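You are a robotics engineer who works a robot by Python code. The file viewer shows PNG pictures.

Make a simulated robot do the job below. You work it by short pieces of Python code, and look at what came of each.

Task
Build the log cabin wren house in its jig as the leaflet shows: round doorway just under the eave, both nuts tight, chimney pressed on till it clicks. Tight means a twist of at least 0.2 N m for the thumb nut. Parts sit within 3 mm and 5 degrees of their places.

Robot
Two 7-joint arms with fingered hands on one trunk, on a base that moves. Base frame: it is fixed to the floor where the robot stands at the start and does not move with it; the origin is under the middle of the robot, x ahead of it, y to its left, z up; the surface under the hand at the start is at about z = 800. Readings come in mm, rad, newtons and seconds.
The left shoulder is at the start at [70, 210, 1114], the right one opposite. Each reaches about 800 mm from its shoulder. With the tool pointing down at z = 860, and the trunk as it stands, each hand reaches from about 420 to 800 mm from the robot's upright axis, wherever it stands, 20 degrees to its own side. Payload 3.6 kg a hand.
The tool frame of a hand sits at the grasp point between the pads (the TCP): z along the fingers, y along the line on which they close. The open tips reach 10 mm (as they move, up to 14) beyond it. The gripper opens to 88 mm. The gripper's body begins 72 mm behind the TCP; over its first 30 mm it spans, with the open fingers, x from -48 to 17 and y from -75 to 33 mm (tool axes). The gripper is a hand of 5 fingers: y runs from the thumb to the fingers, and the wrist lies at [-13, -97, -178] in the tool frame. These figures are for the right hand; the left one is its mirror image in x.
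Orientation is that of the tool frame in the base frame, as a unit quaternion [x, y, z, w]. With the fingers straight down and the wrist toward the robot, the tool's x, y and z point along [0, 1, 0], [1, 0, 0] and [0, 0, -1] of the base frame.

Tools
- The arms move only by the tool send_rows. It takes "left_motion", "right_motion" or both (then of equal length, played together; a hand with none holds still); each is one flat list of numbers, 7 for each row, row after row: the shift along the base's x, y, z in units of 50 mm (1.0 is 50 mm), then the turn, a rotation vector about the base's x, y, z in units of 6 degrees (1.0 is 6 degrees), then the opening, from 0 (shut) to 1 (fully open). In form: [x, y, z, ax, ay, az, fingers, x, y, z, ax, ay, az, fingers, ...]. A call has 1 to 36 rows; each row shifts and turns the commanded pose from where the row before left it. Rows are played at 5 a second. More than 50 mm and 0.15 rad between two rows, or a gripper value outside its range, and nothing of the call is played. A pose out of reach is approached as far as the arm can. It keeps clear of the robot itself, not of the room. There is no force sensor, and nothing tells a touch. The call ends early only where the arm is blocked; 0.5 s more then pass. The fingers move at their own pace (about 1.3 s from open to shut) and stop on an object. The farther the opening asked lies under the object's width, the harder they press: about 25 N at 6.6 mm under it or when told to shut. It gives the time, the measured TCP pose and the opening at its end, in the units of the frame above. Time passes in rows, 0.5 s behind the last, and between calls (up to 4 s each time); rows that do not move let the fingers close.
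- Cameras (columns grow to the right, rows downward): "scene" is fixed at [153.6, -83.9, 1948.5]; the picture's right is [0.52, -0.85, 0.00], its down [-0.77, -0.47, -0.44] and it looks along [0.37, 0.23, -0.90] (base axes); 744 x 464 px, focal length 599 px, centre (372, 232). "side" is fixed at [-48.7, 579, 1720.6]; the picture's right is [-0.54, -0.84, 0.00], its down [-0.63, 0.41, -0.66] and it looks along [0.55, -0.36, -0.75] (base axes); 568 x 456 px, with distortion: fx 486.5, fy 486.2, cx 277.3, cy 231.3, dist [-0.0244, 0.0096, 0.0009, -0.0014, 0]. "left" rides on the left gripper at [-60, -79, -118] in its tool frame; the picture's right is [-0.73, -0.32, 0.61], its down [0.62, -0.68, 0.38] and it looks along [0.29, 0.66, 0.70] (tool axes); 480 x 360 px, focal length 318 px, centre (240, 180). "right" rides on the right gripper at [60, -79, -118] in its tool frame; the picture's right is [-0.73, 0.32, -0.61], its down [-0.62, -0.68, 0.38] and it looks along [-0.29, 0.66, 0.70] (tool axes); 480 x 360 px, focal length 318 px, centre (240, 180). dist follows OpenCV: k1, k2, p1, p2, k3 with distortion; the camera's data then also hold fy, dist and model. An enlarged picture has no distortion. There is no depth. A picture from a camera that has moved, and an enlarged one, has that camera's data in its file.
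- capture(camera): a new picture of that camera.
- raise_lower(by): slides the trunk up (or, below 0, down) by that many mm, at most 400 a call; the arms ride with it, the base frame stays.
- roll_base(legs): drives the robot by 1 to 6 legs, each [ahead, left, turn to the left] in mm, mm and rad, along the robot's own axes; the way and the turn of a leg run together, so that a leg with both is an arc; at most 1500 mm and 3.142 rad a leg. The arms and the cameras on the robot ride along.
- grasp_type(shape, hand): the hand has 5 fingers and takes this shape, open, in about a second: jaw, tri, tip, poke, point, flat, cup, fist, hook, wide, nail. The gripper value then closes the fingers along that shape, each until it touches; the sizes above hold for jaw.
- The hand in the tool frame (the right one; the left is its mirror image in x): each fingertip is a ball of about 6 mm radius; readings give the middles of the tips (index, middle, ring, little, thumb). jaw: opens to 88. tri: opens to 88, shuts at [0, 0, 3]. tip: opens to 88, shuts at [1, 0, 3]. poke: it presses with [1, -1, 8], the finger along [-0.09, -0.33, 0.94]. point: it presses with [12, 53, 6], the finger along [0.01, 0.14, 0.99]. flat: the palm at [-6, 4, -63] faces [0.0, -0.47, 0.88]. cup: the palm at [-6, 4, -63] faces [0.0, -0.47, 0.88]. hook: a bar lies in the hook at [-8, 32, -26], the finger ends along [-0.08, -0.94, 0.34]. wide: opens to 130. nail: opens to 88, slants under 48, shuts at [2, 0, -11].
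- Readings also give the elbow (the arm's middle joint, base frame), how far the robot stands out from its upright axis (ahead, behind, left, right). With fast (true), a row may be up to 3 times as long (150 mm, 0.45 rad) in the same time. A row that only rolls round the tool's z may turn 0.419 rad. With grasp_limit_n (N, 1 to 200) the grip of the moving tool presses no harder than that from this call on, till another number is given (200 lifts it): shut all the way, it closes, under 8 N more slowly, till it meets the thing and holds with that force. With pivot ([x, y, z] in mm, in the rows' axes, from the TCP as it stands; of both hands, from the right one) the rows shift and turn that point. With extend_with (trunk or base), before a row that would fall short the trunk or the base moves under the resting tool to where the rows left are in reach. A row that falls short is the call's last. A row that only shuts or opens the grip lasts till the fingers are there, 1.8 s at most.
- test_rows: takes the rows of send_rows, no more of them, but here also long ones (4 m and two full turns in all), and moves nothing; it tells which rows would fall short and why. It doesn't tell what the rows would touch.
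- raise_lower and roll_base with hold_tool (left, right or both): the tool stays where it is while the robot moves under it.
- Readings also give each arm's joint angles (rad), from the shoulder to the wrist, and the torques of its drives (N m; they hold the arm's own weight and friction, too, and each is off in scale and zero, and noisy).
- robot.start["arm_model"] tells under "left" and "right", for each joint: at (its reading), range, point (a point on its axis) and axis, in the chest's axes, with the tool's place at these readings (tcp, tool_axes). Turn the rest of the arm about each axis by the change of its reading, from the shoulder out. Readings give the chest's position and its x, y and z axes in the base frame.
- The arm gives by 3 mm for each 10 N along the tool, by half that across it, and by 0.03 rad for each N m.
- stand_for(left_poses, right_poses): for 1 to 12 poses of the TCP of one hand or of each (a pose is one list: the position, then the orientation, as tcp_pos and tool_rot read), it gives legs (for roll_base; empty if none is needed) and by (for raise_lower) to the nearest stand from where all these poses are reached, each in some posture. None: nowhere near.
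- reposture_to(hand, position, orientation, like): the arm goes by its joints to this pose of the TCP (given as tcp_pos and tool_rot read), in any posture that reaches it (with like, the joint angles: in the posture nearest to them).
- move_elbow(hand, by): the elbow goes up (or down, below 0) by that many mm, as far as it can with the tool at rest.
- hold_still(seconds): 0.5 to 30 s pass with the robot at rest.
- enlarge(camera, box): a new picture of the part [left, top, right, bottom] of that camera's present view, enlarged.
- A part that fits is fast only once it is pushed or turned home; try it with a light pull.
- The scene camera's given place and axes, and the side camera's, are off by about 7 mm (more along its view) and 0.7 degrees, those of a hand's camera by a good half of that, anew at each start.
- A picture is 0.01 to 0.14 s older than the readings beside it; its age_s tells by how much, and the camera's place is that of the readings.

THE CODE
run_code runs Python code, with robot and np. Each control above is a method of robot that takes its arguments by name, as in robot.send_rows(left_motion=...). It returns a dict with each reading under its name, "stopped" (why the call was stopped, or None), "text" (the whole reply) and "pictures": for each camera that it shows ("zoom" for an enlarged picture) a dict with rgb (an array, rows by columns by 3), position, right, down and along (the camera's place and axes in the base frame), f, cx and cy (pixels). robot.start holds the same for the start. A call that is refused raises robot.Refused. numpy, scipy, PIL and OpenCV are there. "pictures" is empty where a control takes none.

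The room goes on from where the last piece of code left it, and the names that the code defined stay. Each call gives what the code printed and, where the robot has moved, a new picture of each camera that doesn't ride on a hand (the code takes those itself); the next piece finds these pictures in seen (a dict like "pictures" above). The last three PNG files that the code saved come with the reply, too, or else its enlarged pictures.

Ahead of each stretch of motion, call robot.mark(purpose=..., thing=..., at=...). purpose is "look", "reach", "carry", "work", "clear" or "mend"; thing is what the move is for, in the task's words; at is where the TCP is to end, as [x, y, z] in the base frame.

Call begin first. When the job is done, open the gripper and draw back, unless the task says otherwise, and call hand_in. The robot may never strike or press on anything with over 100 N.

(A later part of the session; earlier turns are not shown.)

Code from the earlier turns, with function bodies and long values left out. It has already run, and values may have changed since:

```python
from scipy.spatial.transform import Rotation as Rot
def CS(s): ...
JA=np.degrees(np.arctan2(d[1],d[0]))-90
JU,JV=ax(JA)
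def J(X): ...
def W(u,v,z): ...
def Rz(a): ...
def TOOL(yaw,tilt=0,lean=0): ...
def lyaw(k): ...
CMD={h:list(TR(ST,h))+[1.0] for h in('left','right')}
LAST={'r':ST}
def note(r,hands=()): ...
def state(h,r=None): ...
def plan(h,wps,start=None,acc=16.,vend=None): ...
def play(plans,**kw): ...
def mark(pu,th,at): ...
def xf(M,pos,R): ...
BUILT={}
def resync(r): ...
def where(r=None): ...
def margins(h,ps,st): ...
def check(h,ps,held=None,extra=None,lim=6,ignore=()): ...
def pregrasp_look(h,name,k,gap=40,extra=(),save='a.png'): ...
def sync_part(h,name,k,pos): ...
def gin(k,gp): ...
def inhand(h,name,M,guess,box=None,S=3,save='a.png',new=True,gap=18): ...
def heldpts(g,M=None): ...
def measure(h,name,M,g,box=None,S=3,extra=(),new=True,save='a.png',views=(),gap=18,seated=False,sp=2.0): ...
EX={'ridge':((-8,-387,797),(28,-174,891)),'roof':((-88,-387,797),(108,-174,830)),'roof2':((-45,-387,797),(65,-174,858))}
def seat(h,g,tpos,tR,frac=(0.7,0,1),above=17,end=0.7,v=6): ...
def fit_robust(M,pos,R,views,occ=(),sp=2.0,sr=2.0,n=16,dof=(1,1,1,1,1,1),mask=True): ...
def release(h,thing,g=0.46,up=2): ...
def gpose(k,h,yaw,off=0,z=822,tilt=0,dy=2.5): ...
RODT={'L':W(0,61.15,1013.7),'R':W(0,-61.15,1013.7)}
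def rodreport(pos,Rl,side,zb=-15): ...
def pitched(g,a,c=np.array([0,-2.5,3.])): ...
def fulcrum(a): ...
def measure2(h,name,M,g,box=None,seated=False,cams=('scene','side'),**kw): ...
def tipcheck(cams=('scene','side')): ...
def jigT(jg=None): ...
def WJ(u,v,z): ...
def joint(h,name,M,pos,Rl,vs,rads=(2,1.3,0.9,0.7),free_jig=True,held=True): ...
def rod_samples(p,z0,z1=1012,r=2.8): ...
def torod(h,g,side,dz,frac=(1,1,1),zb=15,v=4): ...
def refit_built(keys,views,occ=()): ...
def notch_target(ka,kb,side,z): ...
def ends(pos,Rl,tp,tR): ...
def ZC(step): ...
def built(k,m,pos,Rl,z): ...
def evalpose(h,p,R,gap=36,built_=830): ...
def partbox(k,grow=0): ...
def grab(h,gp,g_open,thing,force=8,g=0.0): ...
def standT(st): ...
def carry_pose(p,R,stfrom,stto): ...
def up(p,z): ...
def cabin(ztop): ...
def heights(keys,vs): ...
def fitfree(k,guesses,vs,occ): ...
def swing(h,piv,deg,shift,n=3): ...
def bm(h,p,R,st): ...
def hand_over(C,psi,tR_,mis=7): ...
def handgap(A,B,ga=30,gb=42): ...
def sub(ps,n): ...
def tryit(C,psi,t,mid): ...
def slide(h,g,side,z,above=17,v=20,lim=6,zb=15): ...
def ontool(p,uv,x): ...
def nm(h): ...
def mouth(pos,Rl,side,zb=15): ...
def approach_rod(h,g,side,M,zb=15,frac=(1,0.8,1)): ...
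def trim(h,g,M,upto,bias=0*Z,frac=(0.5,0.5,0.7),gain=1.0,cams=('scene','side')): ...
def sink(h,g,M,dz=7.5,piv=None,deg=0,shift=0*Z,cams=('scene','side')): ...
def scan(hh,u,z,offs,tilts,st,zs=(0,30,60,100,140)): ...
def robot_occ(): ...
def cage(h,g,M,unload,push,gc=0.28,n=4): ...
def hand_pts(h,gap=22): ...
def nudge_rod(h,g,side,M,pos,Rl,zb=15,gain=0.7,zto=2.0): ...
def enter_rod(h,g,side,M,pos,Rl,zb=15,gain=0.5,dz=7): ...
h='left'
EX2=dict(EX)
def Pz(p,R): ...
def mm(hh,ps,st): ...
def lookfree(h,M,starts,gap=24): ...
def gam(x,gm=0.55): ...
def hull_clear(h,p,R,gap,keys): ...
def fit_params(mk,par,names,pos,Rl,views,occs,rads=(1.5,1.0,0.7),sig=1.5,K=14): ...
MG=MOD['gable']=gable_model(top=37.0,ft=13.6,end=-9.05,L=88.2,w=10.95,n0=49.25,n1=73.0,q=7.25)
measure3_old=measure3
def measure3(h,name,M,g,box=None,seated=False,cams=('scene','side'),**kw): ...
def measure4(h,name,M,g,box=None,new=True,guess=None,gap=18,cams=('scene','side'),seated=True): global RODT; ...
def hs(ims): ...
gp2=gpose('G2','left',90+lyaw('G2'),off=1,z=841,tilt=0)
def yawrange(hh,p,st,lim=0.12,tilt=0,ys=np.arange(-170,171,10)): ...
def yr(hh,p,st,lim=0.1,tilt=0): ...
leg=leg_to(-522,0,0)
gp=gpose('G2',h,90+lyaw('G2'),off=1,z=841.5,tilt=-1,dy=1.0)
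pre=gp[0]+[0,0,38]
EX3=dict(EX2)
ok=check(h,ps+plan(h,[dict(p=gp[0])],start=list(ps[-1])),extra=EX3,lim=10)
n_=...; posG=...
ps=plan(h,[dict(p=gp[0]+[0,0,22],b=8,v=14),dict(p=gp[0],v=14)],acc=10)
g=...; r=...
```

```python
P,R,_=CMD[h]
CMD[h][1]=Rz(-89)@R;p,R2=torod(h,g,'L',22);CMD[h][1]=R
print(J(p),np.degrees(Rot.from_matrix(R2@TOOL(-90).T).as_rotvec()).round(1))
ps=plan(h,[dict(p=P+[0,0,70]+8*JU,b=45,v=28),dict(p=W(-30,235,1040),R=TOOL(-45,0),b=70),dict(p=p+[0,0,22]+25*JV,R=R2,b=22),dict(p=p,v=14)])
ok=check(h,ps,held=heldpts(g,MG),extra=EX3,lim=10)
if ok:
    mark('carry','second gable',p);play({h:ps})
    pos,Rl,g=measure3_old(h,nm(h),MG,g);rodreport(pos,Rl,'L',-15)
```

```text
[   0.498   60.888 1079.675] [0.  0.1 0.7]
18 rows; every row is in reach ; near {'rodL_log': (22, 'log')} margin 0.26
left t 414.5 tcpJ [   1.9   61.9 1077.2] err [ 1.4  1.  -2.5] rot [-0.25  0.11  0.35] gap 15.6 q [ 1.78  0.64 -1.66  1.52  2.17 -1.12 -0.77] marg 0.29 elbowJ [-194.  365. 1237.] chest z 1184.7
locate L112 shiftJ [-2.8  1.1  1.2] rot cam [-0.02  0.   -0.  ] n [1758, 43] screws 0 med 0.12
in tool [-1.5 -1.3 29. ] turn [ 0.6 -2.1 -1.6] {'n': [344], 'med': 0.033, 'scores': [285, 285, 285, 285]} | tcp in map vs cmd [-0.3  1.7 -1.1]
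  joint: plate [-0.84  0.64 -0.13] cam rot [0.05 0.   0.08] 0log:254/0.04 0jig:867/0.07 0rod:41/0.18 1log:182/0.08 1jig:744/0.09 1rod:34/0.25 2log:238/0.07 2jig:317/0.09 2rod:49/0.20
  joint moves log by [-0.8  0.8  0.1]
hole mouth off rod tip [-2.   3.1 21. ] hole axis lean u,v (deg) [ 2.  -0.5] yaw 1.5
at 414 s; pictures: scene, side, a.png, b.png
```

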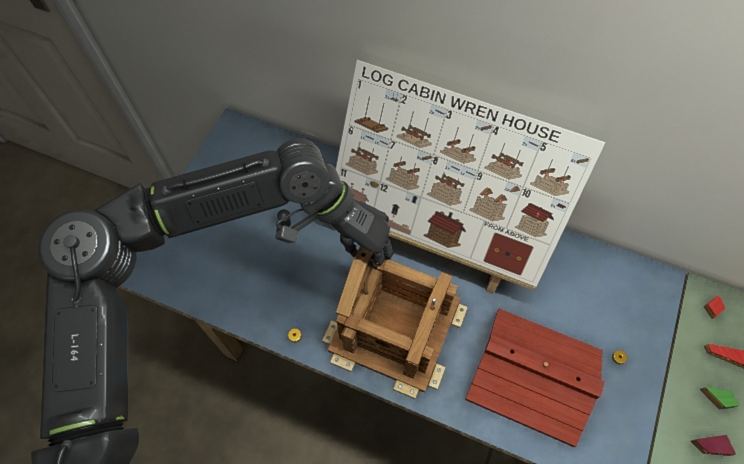

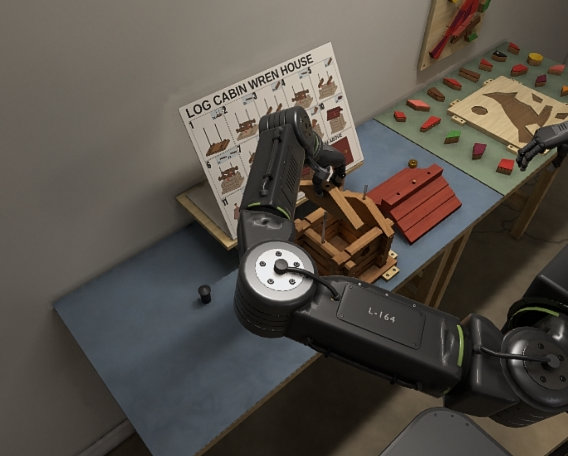

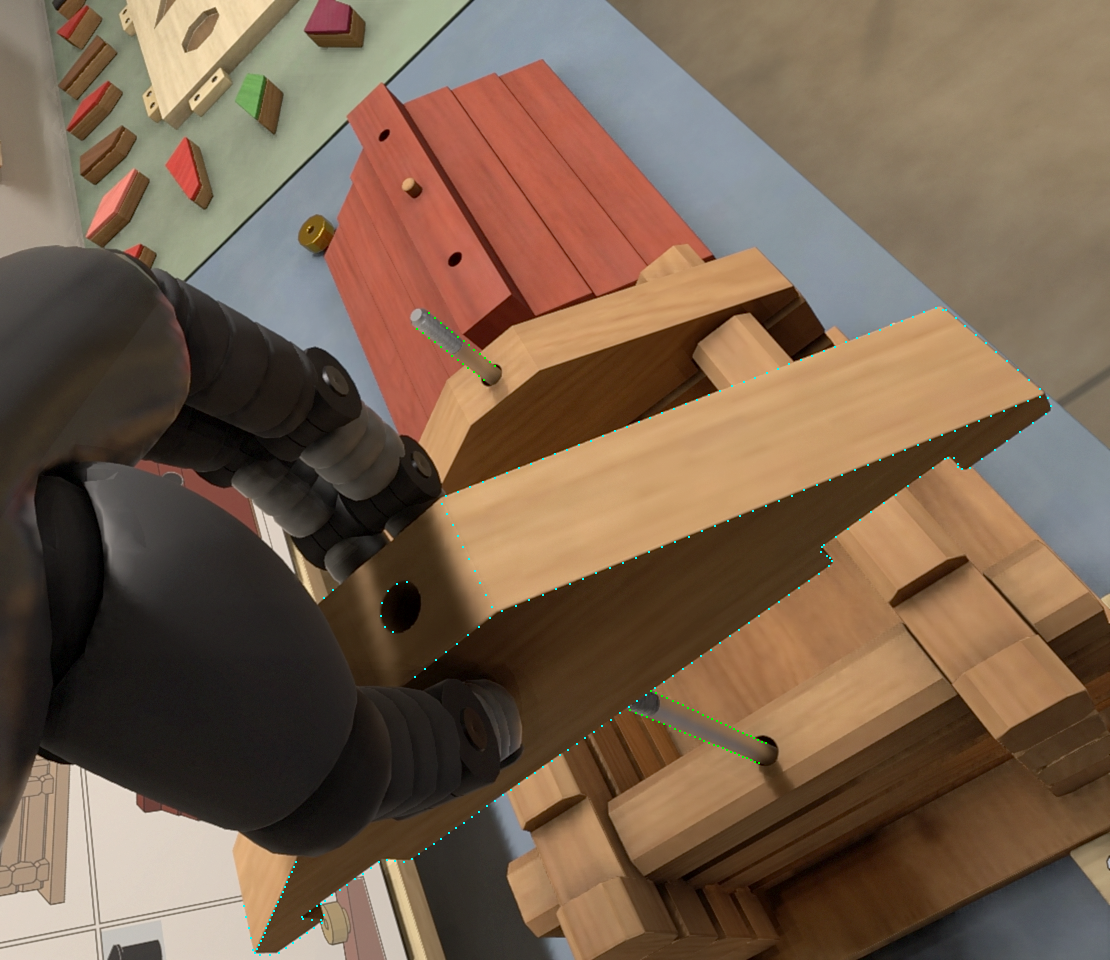

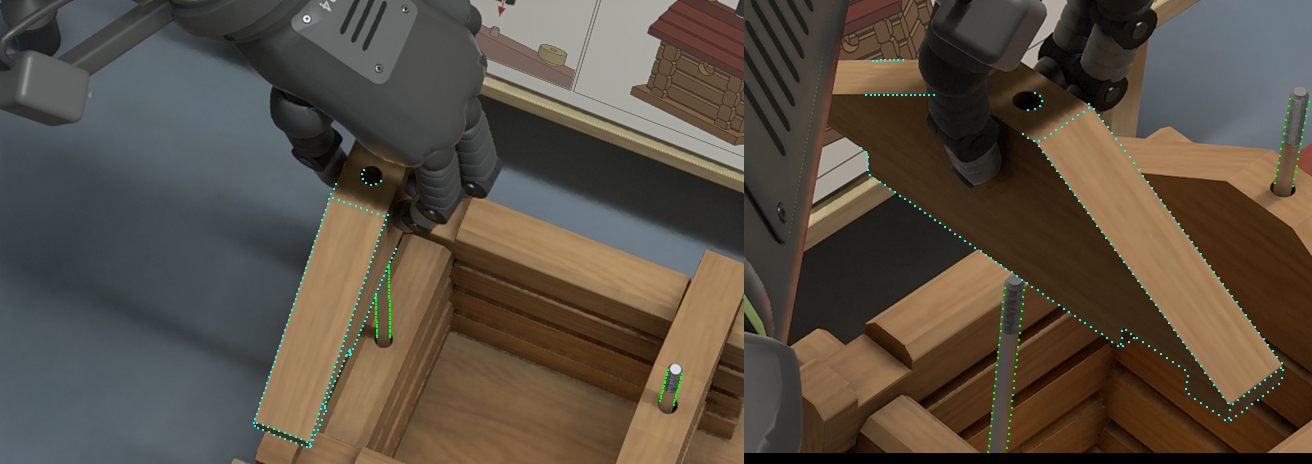

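```python
pos,Rl,g=approach_rod(h,g,'L',MG,frac=(1,0.9,0.7))
```

```text
left t 416.0 tcpJ [   2.8   58.3 1059.6] err [ 2.8 -2.5 -1.5] rot [-0.06  0.35  0.1 ] gap 15.5 q [ 1.74  0.64 -1.66  1.54  2.14 -1.08 -0.8 ] marg 0.33 elbowJ [-195.  365. 1227.] chest z 1184.7
in tool [-1.3 -0.9 29.4] turn [ 0.   2.5 -1.2] 0.028 | fixed views shift [1.  1.5 0.4] [ 0.03 -0.12  0.11] {'n': [149, 173], 'med': 0.063} [415, 416, 416, 416]
  joint: plate [-0.83  0.64 -0.13] cam rot [-0.15  0.07  0.01] 0log:245/0.03 0jig:855/0.07 0rod:33/0.18 1log:180/0.07 1jig:733/0.10 1rod:26/0.20 2log:214/0.07 2jig:347/0.08 2rod:37/0.21
  joint moves part by [ 0.  -0.  -0.1]
hole mouth off rod tip [1.9 1.1 3.3] hole axis lean u,v (deg) [-2.4 -0. ] yaw 1.6
at 416 s; pictures: scene, side, a.png, b.png
```

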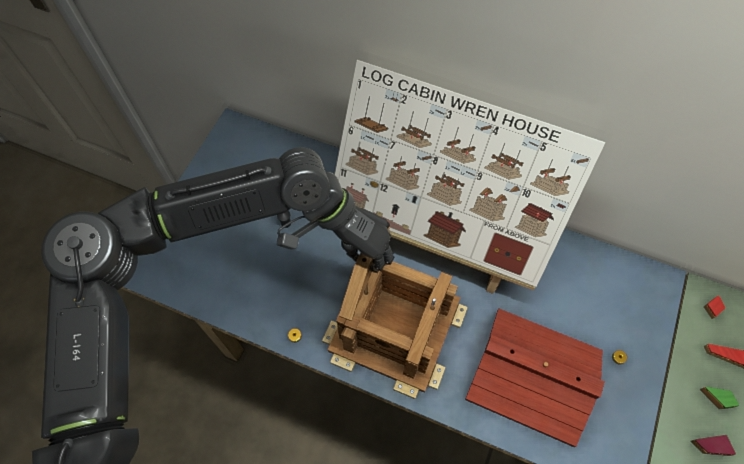

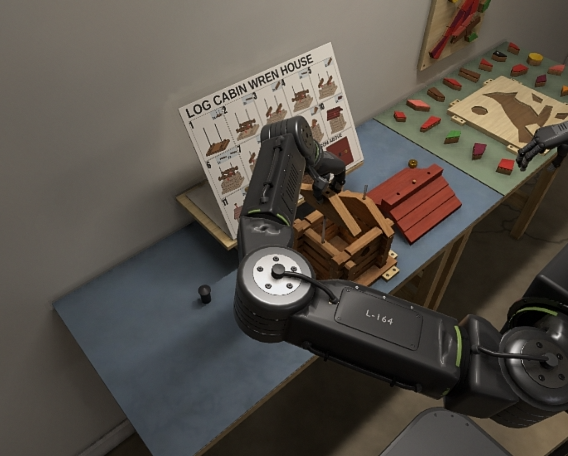

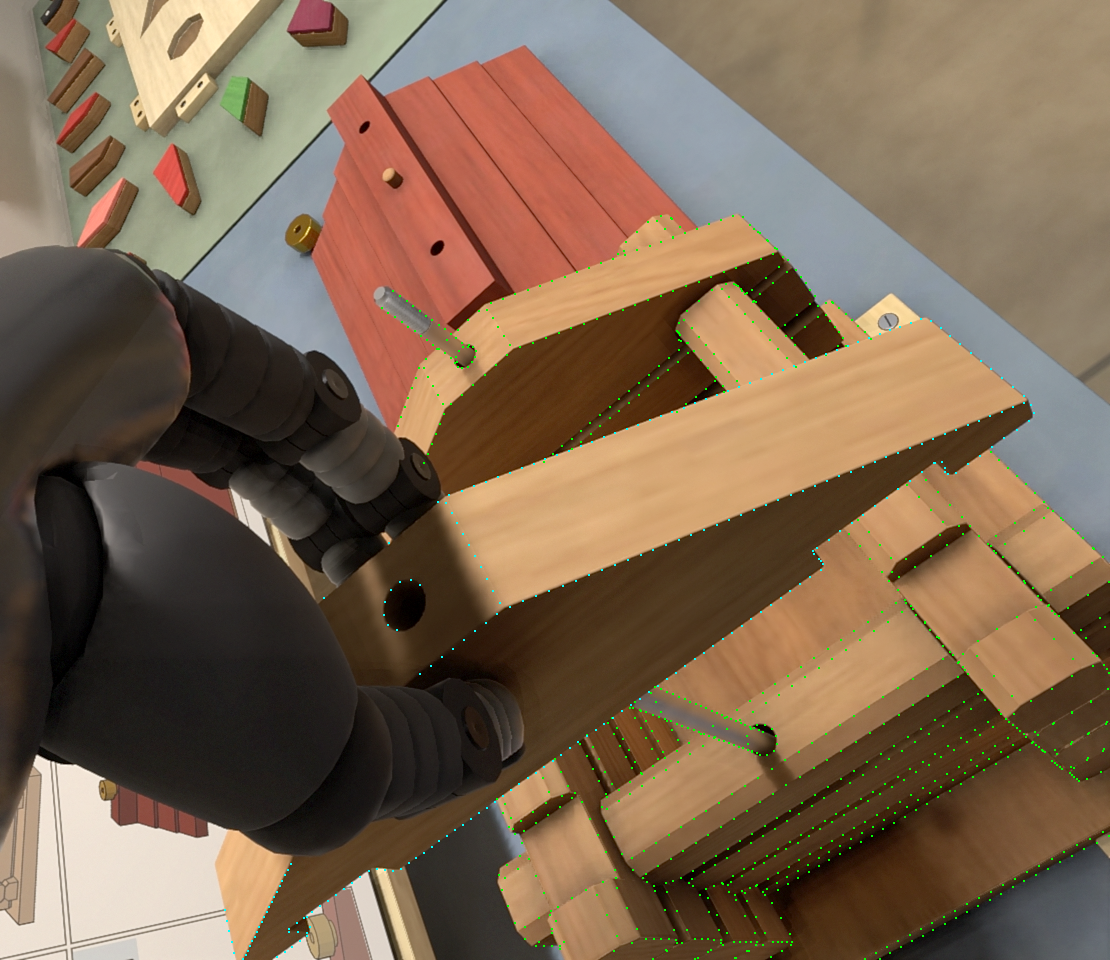

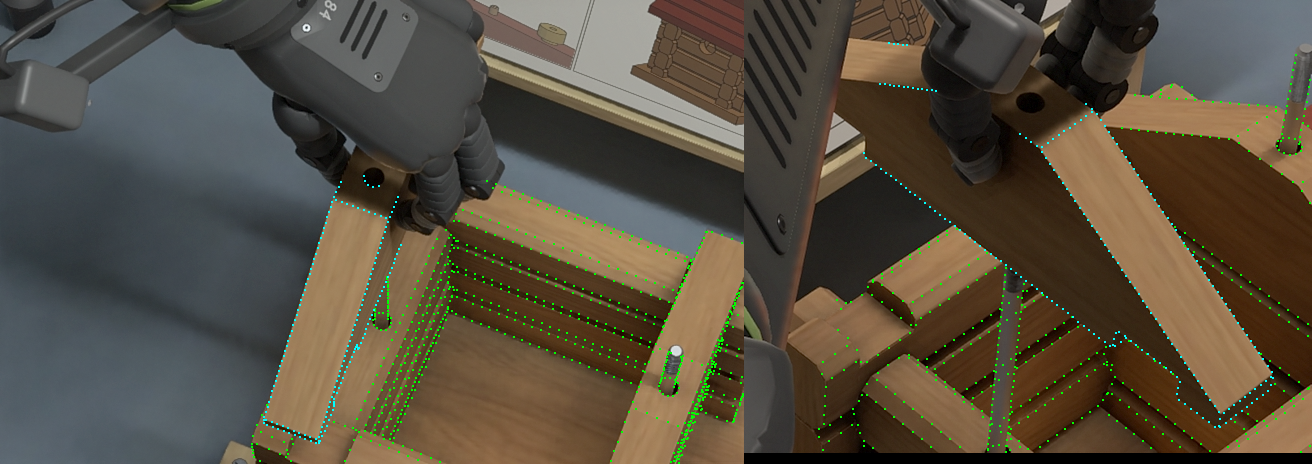

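```python
P,R,gg=CMD[h]
p,R2=torod(h,g,'L',2.2,frac=(1,0.6,0.6));p0=P.copy()
m0,_=mouth(pos,Rl,'L',15);p=p+0.45*JU+0.25*JV
print((Rz(JA).T@(p-P)).round(1))
play({h:plan(h,[dict(p=p,R=R2,v=2)],acc=3)})
pos,Rl,g=measure4(h,nm(h),MG,g);rodreport(pos,Rl,'L',-15)
```

```text
[-0.3 -0.9 -1.1]
left t 417.7 tcpJ [   2.4   58.  1059.4] err [ 1.7 -2.8 -0.9] rot [-0.31 -0.13 -0.02] gap 15.2 q [ 1.75  0.63 -1.68  1.51  2.18 -1.09 -0.84] marg 0.32 elbowJ [-193.  364. 1230.] chest z 1185.4
in tool [-0.2 -0.5 28.8] turn [-0.2  0.4  0. ] 0.026 | fixed views shift [-0.8  1.  -0.8] [-0.08 -0.01  0.02] {'n': [147, 190], 'med': 0.055} [441, 442, 442, 442]
  joint: plate [-0.83  0.64 -0.12] cam rot [ 0.01  0.08 -0.03] 0log:246/0.03 0jig:822/0.07 0rod:34/0.21 1log:180/0.06 1jig:737/0.10 1rod:26/0.24 2log:232/0.05 2jig:369/0.09 2rod:36/0.23
  joint moves part by [ 0. -0. -0.]
hole mouth off rod tip [0.9 0.2 2. ] hole axis lean u,v (deg) [-1.3  0.3] yaw 0.6
at 418 s; pictures: scene, side, a.png, b.png
```

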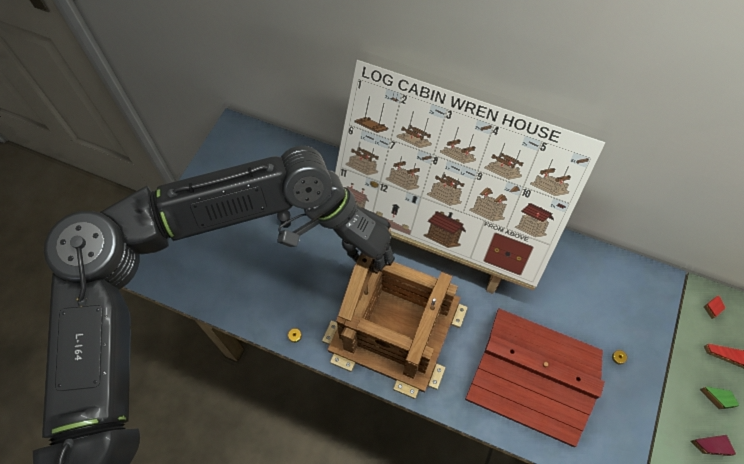

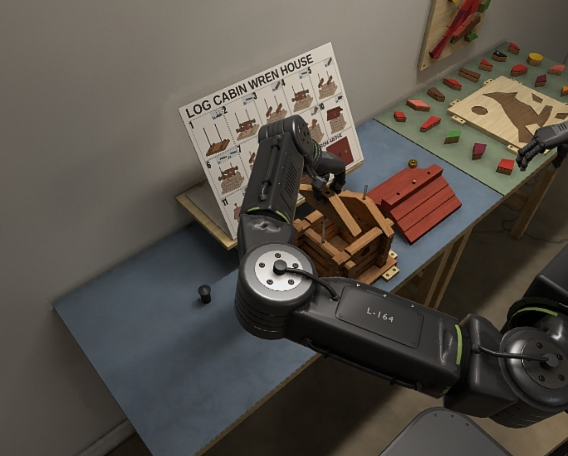

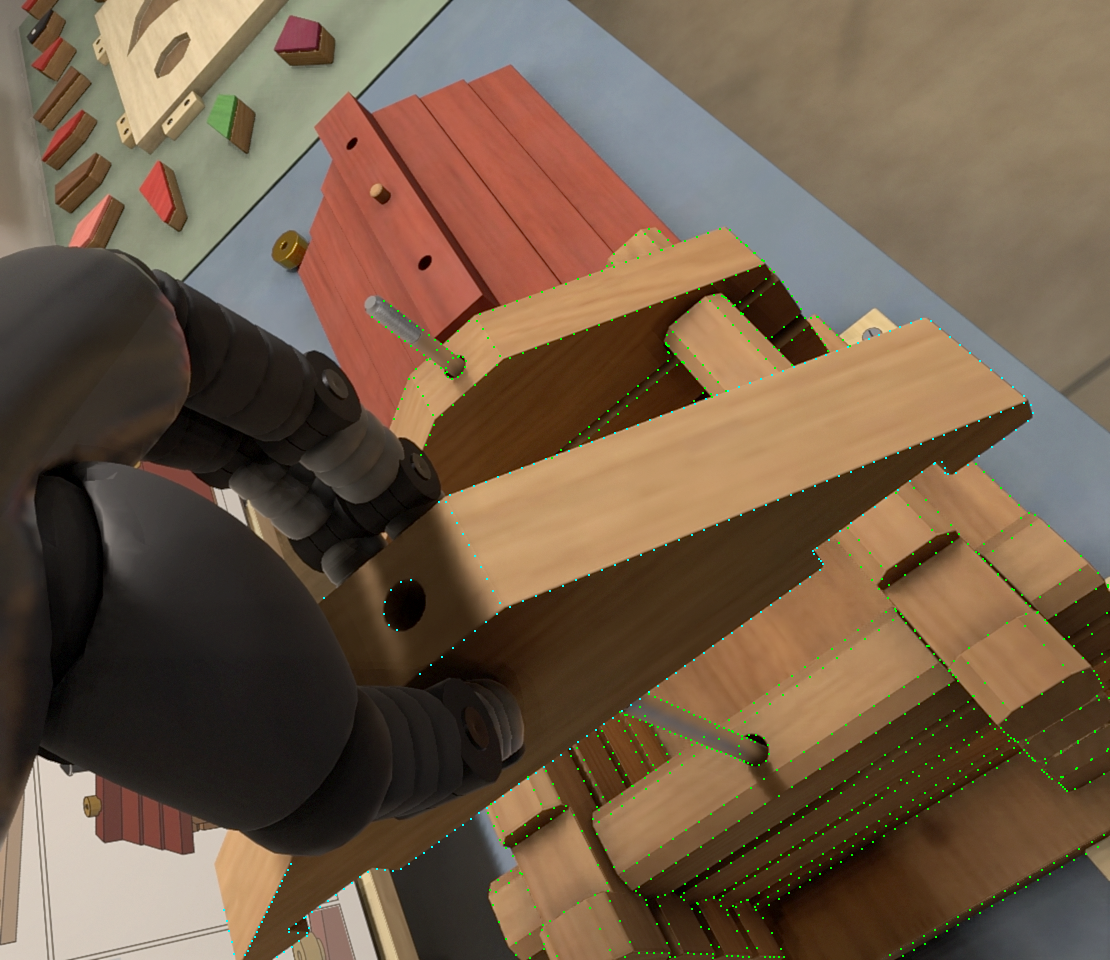

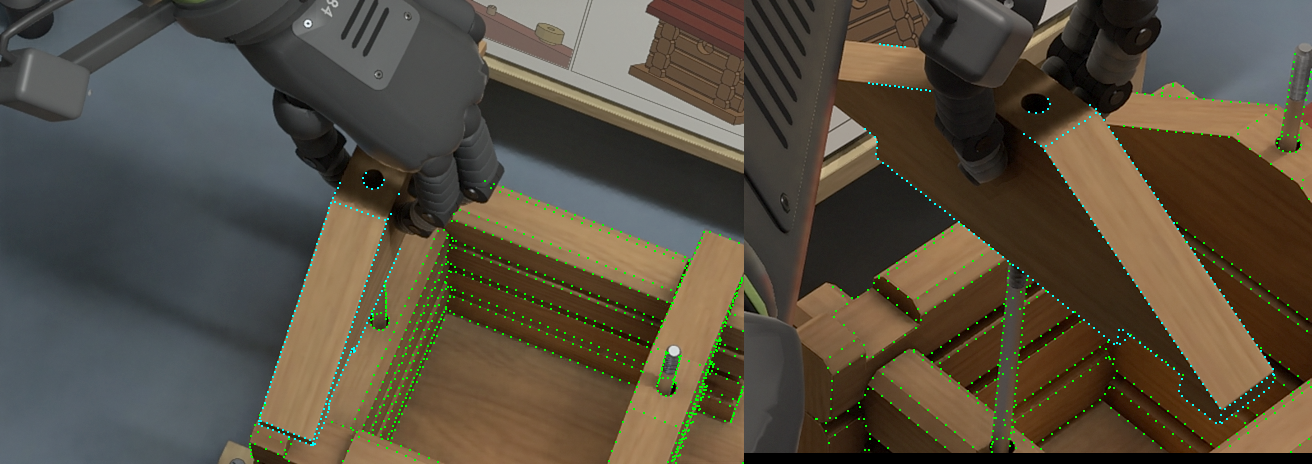

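```python
pos,Rl,g=enter_rod(h,g,'L',MG,pos,Rl,gain=0.6,dz=7)
```

```text
left t 418.9 tcpJ [   1.9   57.1 1051.6] err [ 2.2 -4.5 -0.2] rot [-0.31 -0.13 -0.02] gap 15.2 q [ 1.74  0.63 -1.68  1.52  2.17 -1.08 -0.84] marg 0.33 elbowJ [-194.  359. 1226.] chest z 1185.4
in tool [ 0.3 -0.9 29.1] turn [-0.4  0.   2.1] 0.028 | fixed views shift [-1.  -0.4  1.3] [-0.13 -0.14 -0.02] {'n': [150, 192], 'med': 0.061} [444, 444, 444, 445]
  joint: plate [-0.84  0.64 -0.12] cam rot [ 0.04 -0.01  0.06] 0log:249/0.03 0jig:829/0.07 0rod:30/0.19 1log:181/0.06 1jig:736/0.10 1rod:26/0.23 2log:231/0.07 2jig:404/0.09 2rod:30/0.18
  joint moves part by [ 0. -0. -0.]
hole mouth off rod tip [ 0.1 -0.3 -4.8] hole axis lean u,v (deg) [-1.4  0.9] yaw -1.6
at 419 s; pictures: scene, side, a.png, b.png
```

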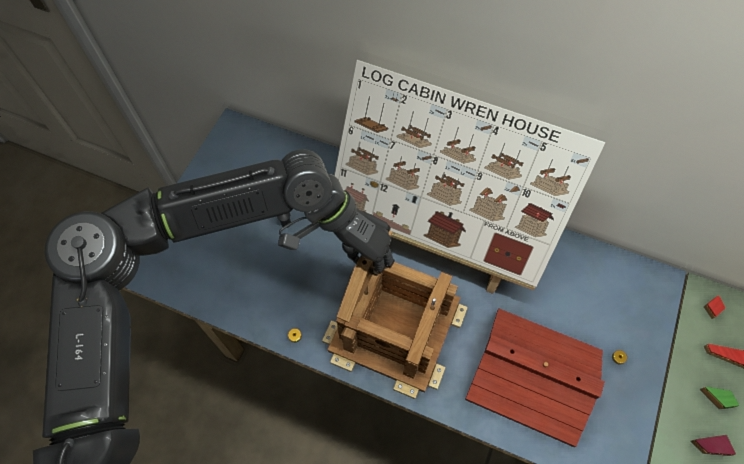

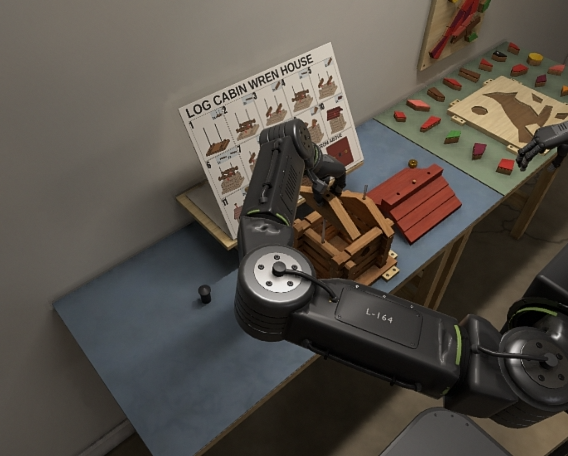

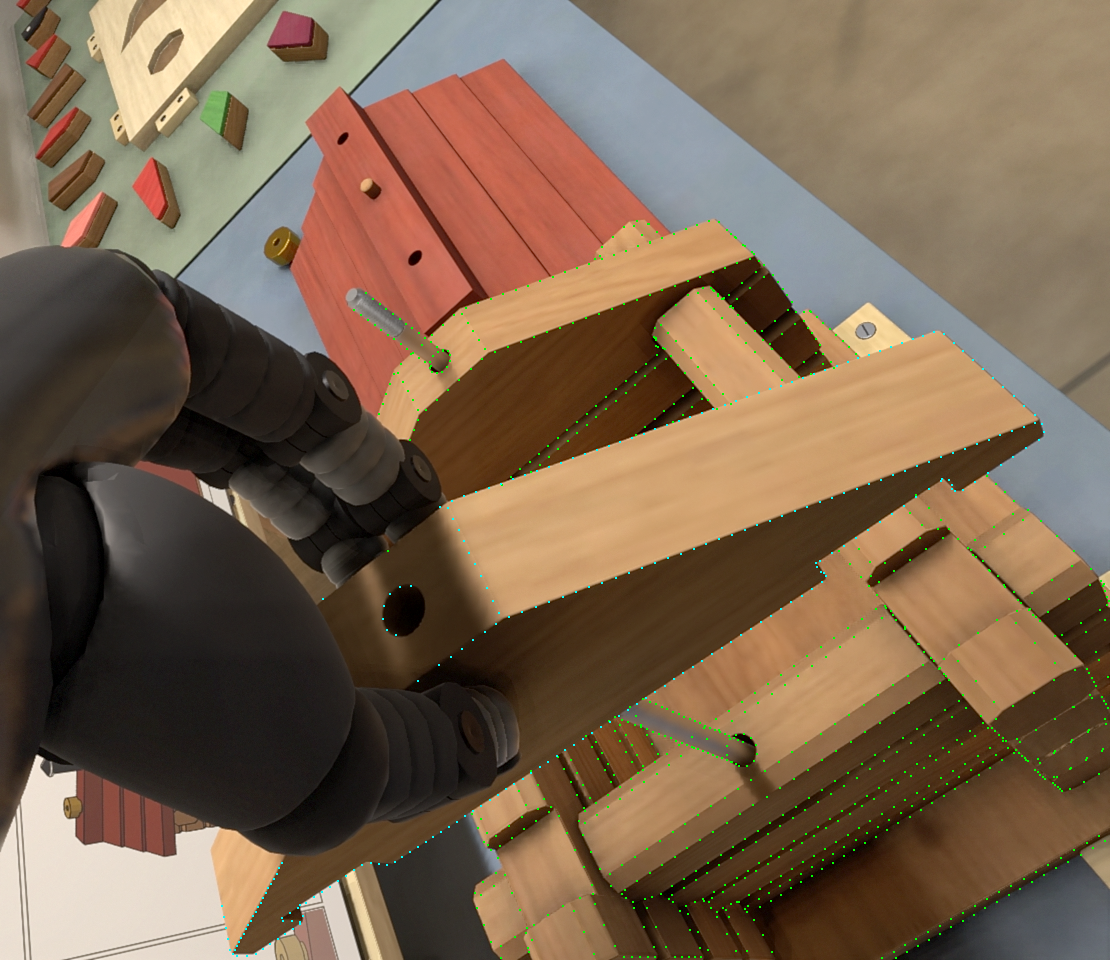

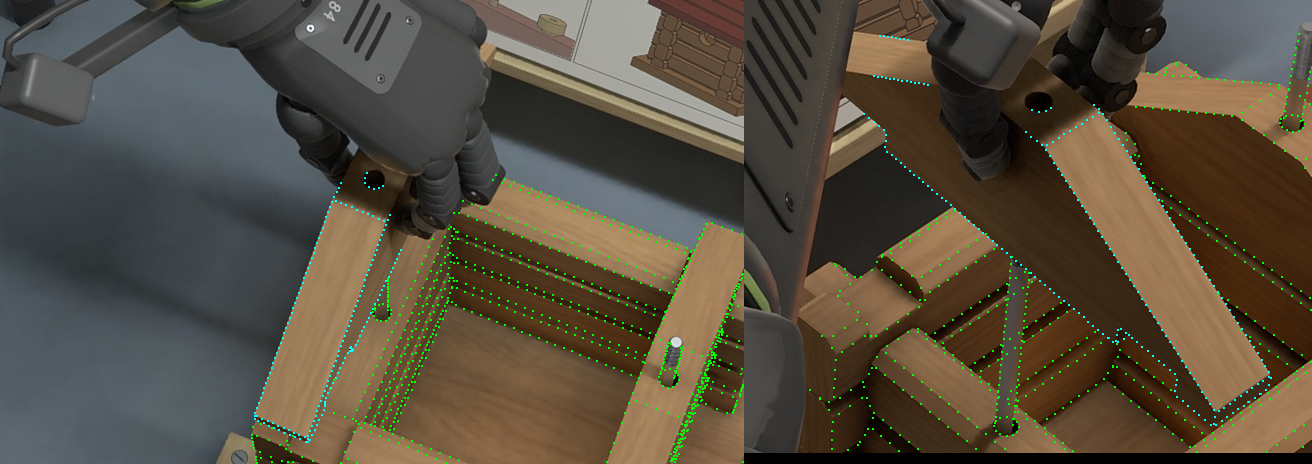

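```python
mark('carry','second gable',W(0,61,ZC(9)+29))
P=CMD[h][0];p,R=torod(h,g,'L',ZC(9)+1+18-15-1013.7,frac=(0.5,0.5,0.5),zb=15)
ps=plan(h,[dict(p=up(p,P[2]-30),v=9),dict(p=p,R=R,v=16)],acc=6)
if check(h,ps+[(p-[0,0,18],R,0.0)],lim=4):
    play({h:ps},grasp_limit_n=200);print(LAST['r']['left_fingertips'])
    n_=nm(h);pos,Rl,g=measure4(h,n_,MG,g)
    refit_built(['A','G'],[CS(n_)]+cabin(940),occ=xf(MG,pos,Rl)['H'])
    tp,tR=notch_target('A','G',JV,ZC(9)+1.0);ends(pos,Rl,tp,tR);print(J(tp),J(RODT['L']))
```

```text
10 rows; every row is in reach ; near {'rodL': (6, 'thumb')} margin 0.34
left t 421.2 tcpJ [  2.5  57.3 981.5] err [ 3.4 -3.8 -0.7] rot [-0.1  -0.1   0.38] gap 13.6 q [ 1.61  0.63 -1.73  1.52  2.1  -0.97 -0.87] marg 0.44 elbowJ [-189.  362. 1196.] chest z 1188.8
[[-7.9, 12.1, 2.8], [9.3, 10.6, 2.0], [20.2, -3.9, -54.7], [31.3, -5.3, -58.6], [-0.1, -16.9, 1.8]]
in tool [ 0.5 -1.  28.4] turn [-0.3  0.2 -1.9] 0.033 | fixed views shift [-0.1 -0.3 -0.4] [-0.12 -0.09 -0.01] {'n': [142, 179], 'med': 0.076} [406, 406, 406, 407]
  joint: plate [-0.88  0.61 -0.11] cam rot [-0.06  0.02  0.12] 0log:252/0.05 0jig:880/0.07 0rod:26/0.07 1log:166/0.09 1jig:787/0.10 1rod:26/0.20 2log:217/0.06 2jig:460/0.09
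  joint moves part by [-0. -0. -0.]
   A lies at [ 60.7  -0.4 919.9] yaw 0.3 {'n': [84, 438, 215], 'med': 0.217}
   G lies at [-61.4  -0.8 919.9] yaw 0.19 {'n': [397, 580, 450], 'med': 0.126}
   notch ends | J[60. 61.]: along 0.7 across 1.4 up 19.1 | J[-62.  61.]: along 0.7 across -0.5 up 17.0 | roll -0.8
[ -1.356  61.144 935.4  ] [  -0.762   61.755 1013.7  ]
at 421 s; pictures: scene, side, a.png, b.png
```

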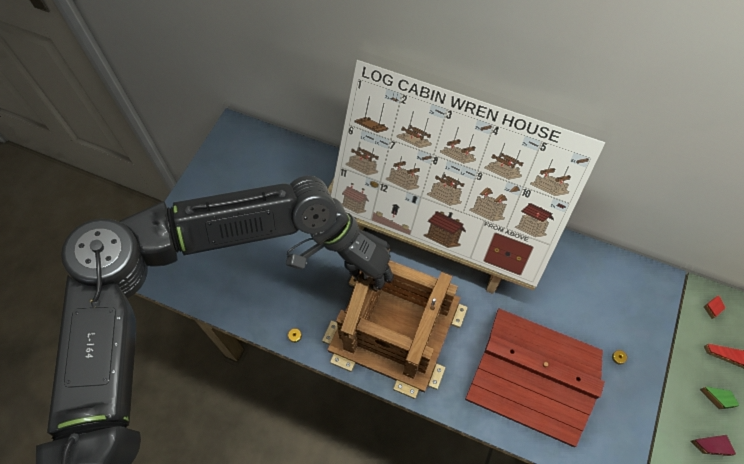

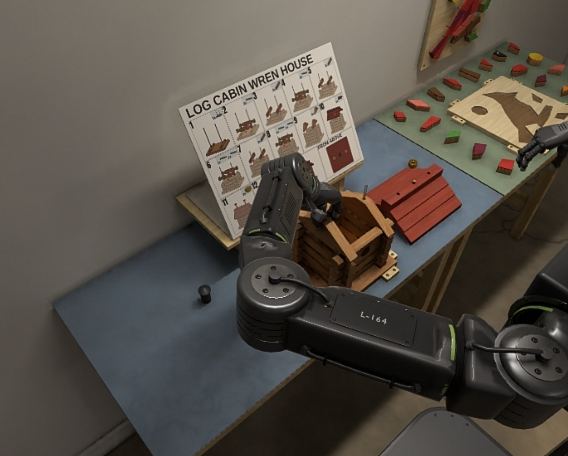

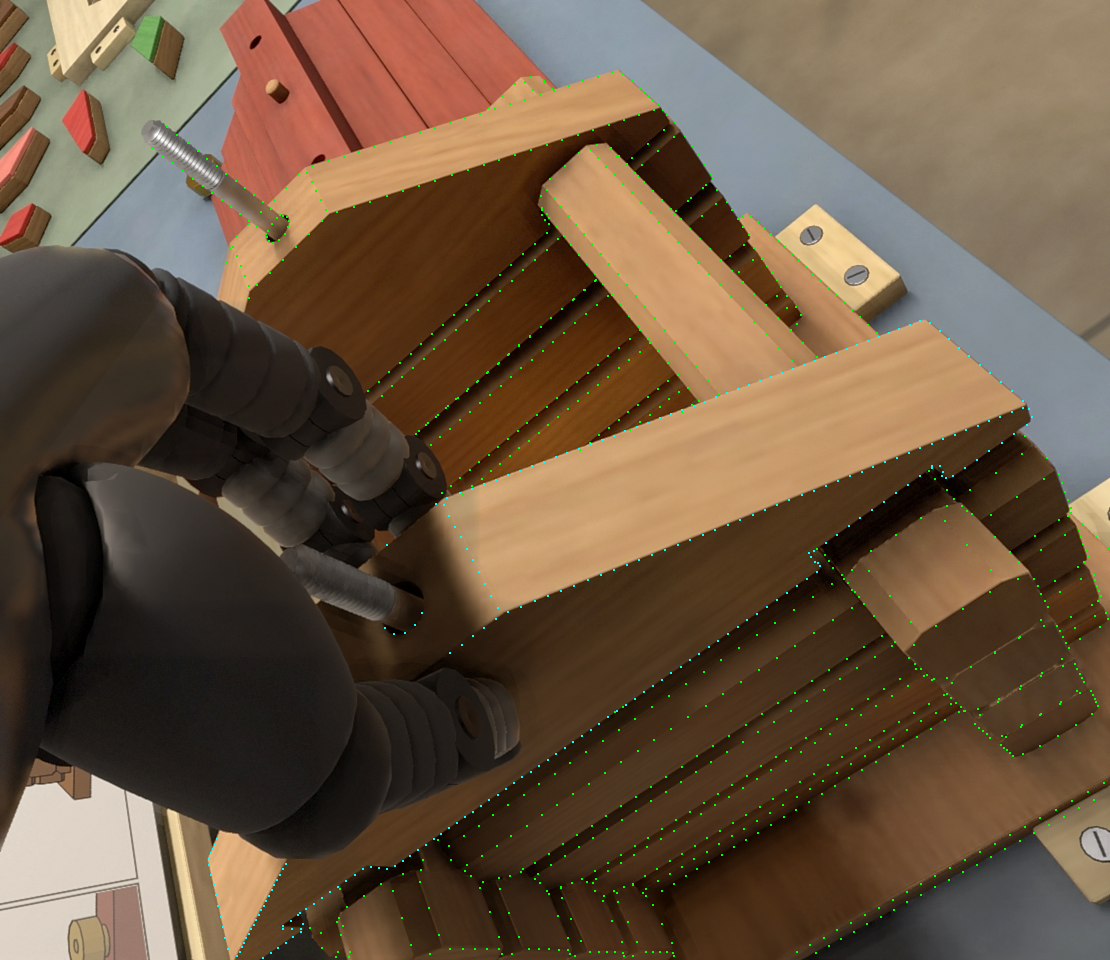

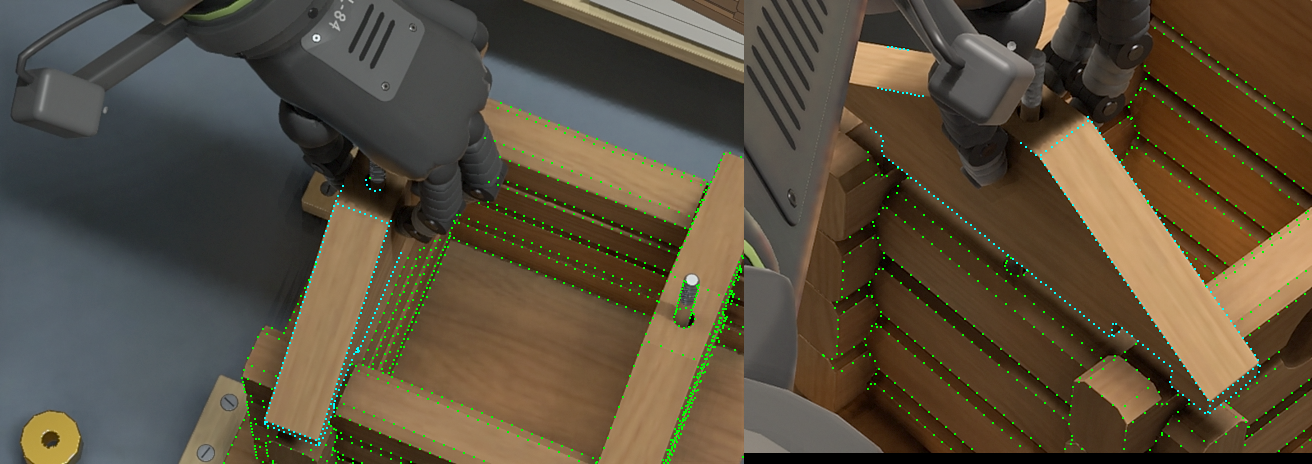

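```python
pos,Rl,g=trim(h,g,MG,10.0,bias=+0.1*JV+0.15*JU,frac=(0.6,0.7,0.9),gain=0.8)
```

```text
[-0.  -0.6 -8.1]
left t 422.3 tcpJ [  1.3  56.7 971.9] err [ 2.5 -3.2 -1.7] rot [-0.04 -0.13  0.06] gap 13.0 q [ 1.6   0.61 -1.72  1.5   2.11 -0.99 -0.9 ] marg 0.42 elbowJ [-189.  358. 1190.] chest z 1188.8
in tool [ 0.2 -0.4 28.3] turn [-0.4  0.2 -0.9] 0.038 | fixed views shift [0.3 0.7 0.3] [-0.04 -0.1   0.03] {'n': [145, 186], 'med': 0.061} [405, 405, 406, 406]
  joint: plate [-0.82  0.68 -0.19] cam rot [0.01 0.12 0.02] 0log:239/0.04 0jig:873/0.07 0rod:30/0.08 1log:176/0.10 1jig:808/0.10 1rod:27/0.33 2log:227/0.05 2jig:452/0.09
  joint moves part by [-0.  -0.1 -0.1]
   notch ends | J[60. 61.]: along 0.1 across 0.9 up 10.7 | J[-62.  61.]: along 0.1 across -1.2 up 9.7 | roll -0.7
at 422 s; pictures: scene, side, a.png, b.png
```

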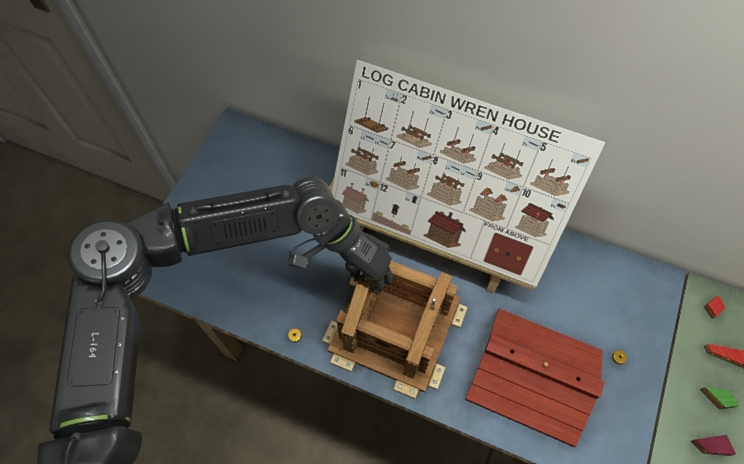

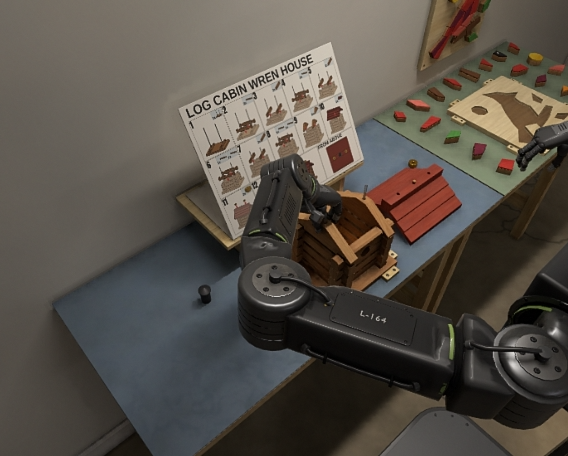

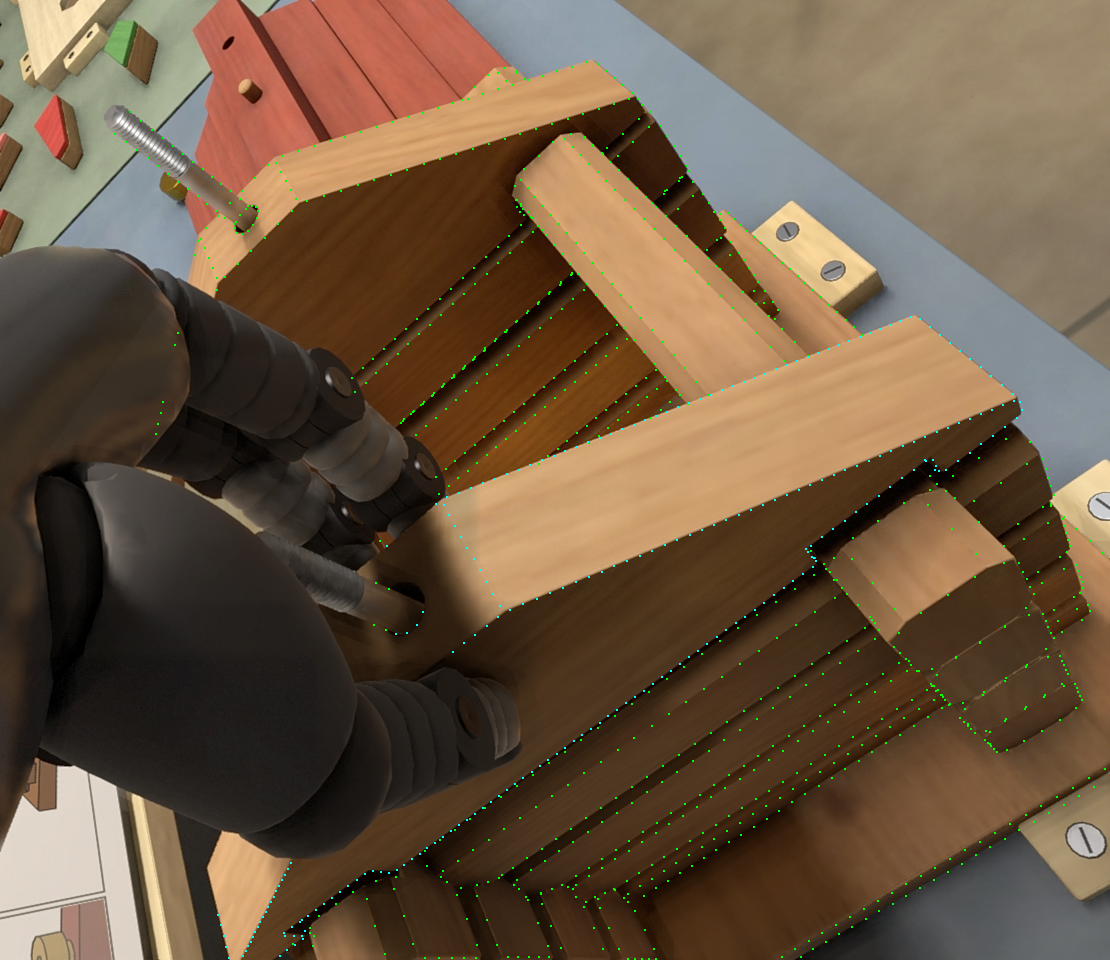

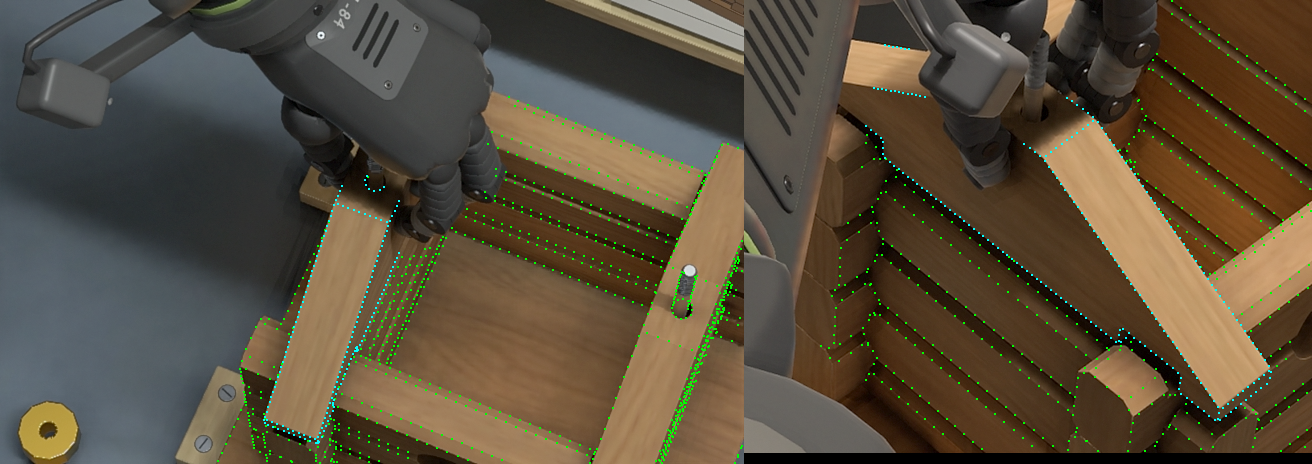

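```python
pos,Rl,g=trim(h,g,MG,8.8,bias=+0.1*JV+0.15*JU,frac=(0.4,0.5,1.0),gain=0.8)
```

```text
[ 0.2 -0.  -1.4]
left t 423.4 tcpJ [  3.6  56.4 970.2] err [ 4.1 -3.9 -2.3] rot [ 0.08  0.18 -0.02] gap 12.9 q [ 1.59  0.6  -1.72  1.48  2.11 -1.01 -0.92] marg 0.40 elbowJ [-187.  356. 1191.] chest z 1188.8
in tool [ 0.2 -1.  28.7] turn [0.3 0.  0.8] 0.03 | fixed views shift [ 0.5  0.7 -0.3] [-0.13  0.04  0.02] {'n': [145, 187], 'med': 0.065} [416, 416, 416, 417]
  joint: plate [-0.82  0.59 -0.15] cam rot [-0.03  0.14  0.01] 0log:241/0.05 0jig:992/0.08 0rod:32/0.05 1log:173/0.08 1jig:813/0.10 1rod:28/0.19 2log:224/0.07 2jig:446/0.09
  joint moves part by [ 0. -0. -0.]
   notch ends | J[60. 61.]: along 1.0 across 0.3 up 8.4 | J[-62.  61.]: along 1.0 across 2.0 up 8.0 | roll -0.2
at 423 s; pictures: scene, side, a.png, b.png
```

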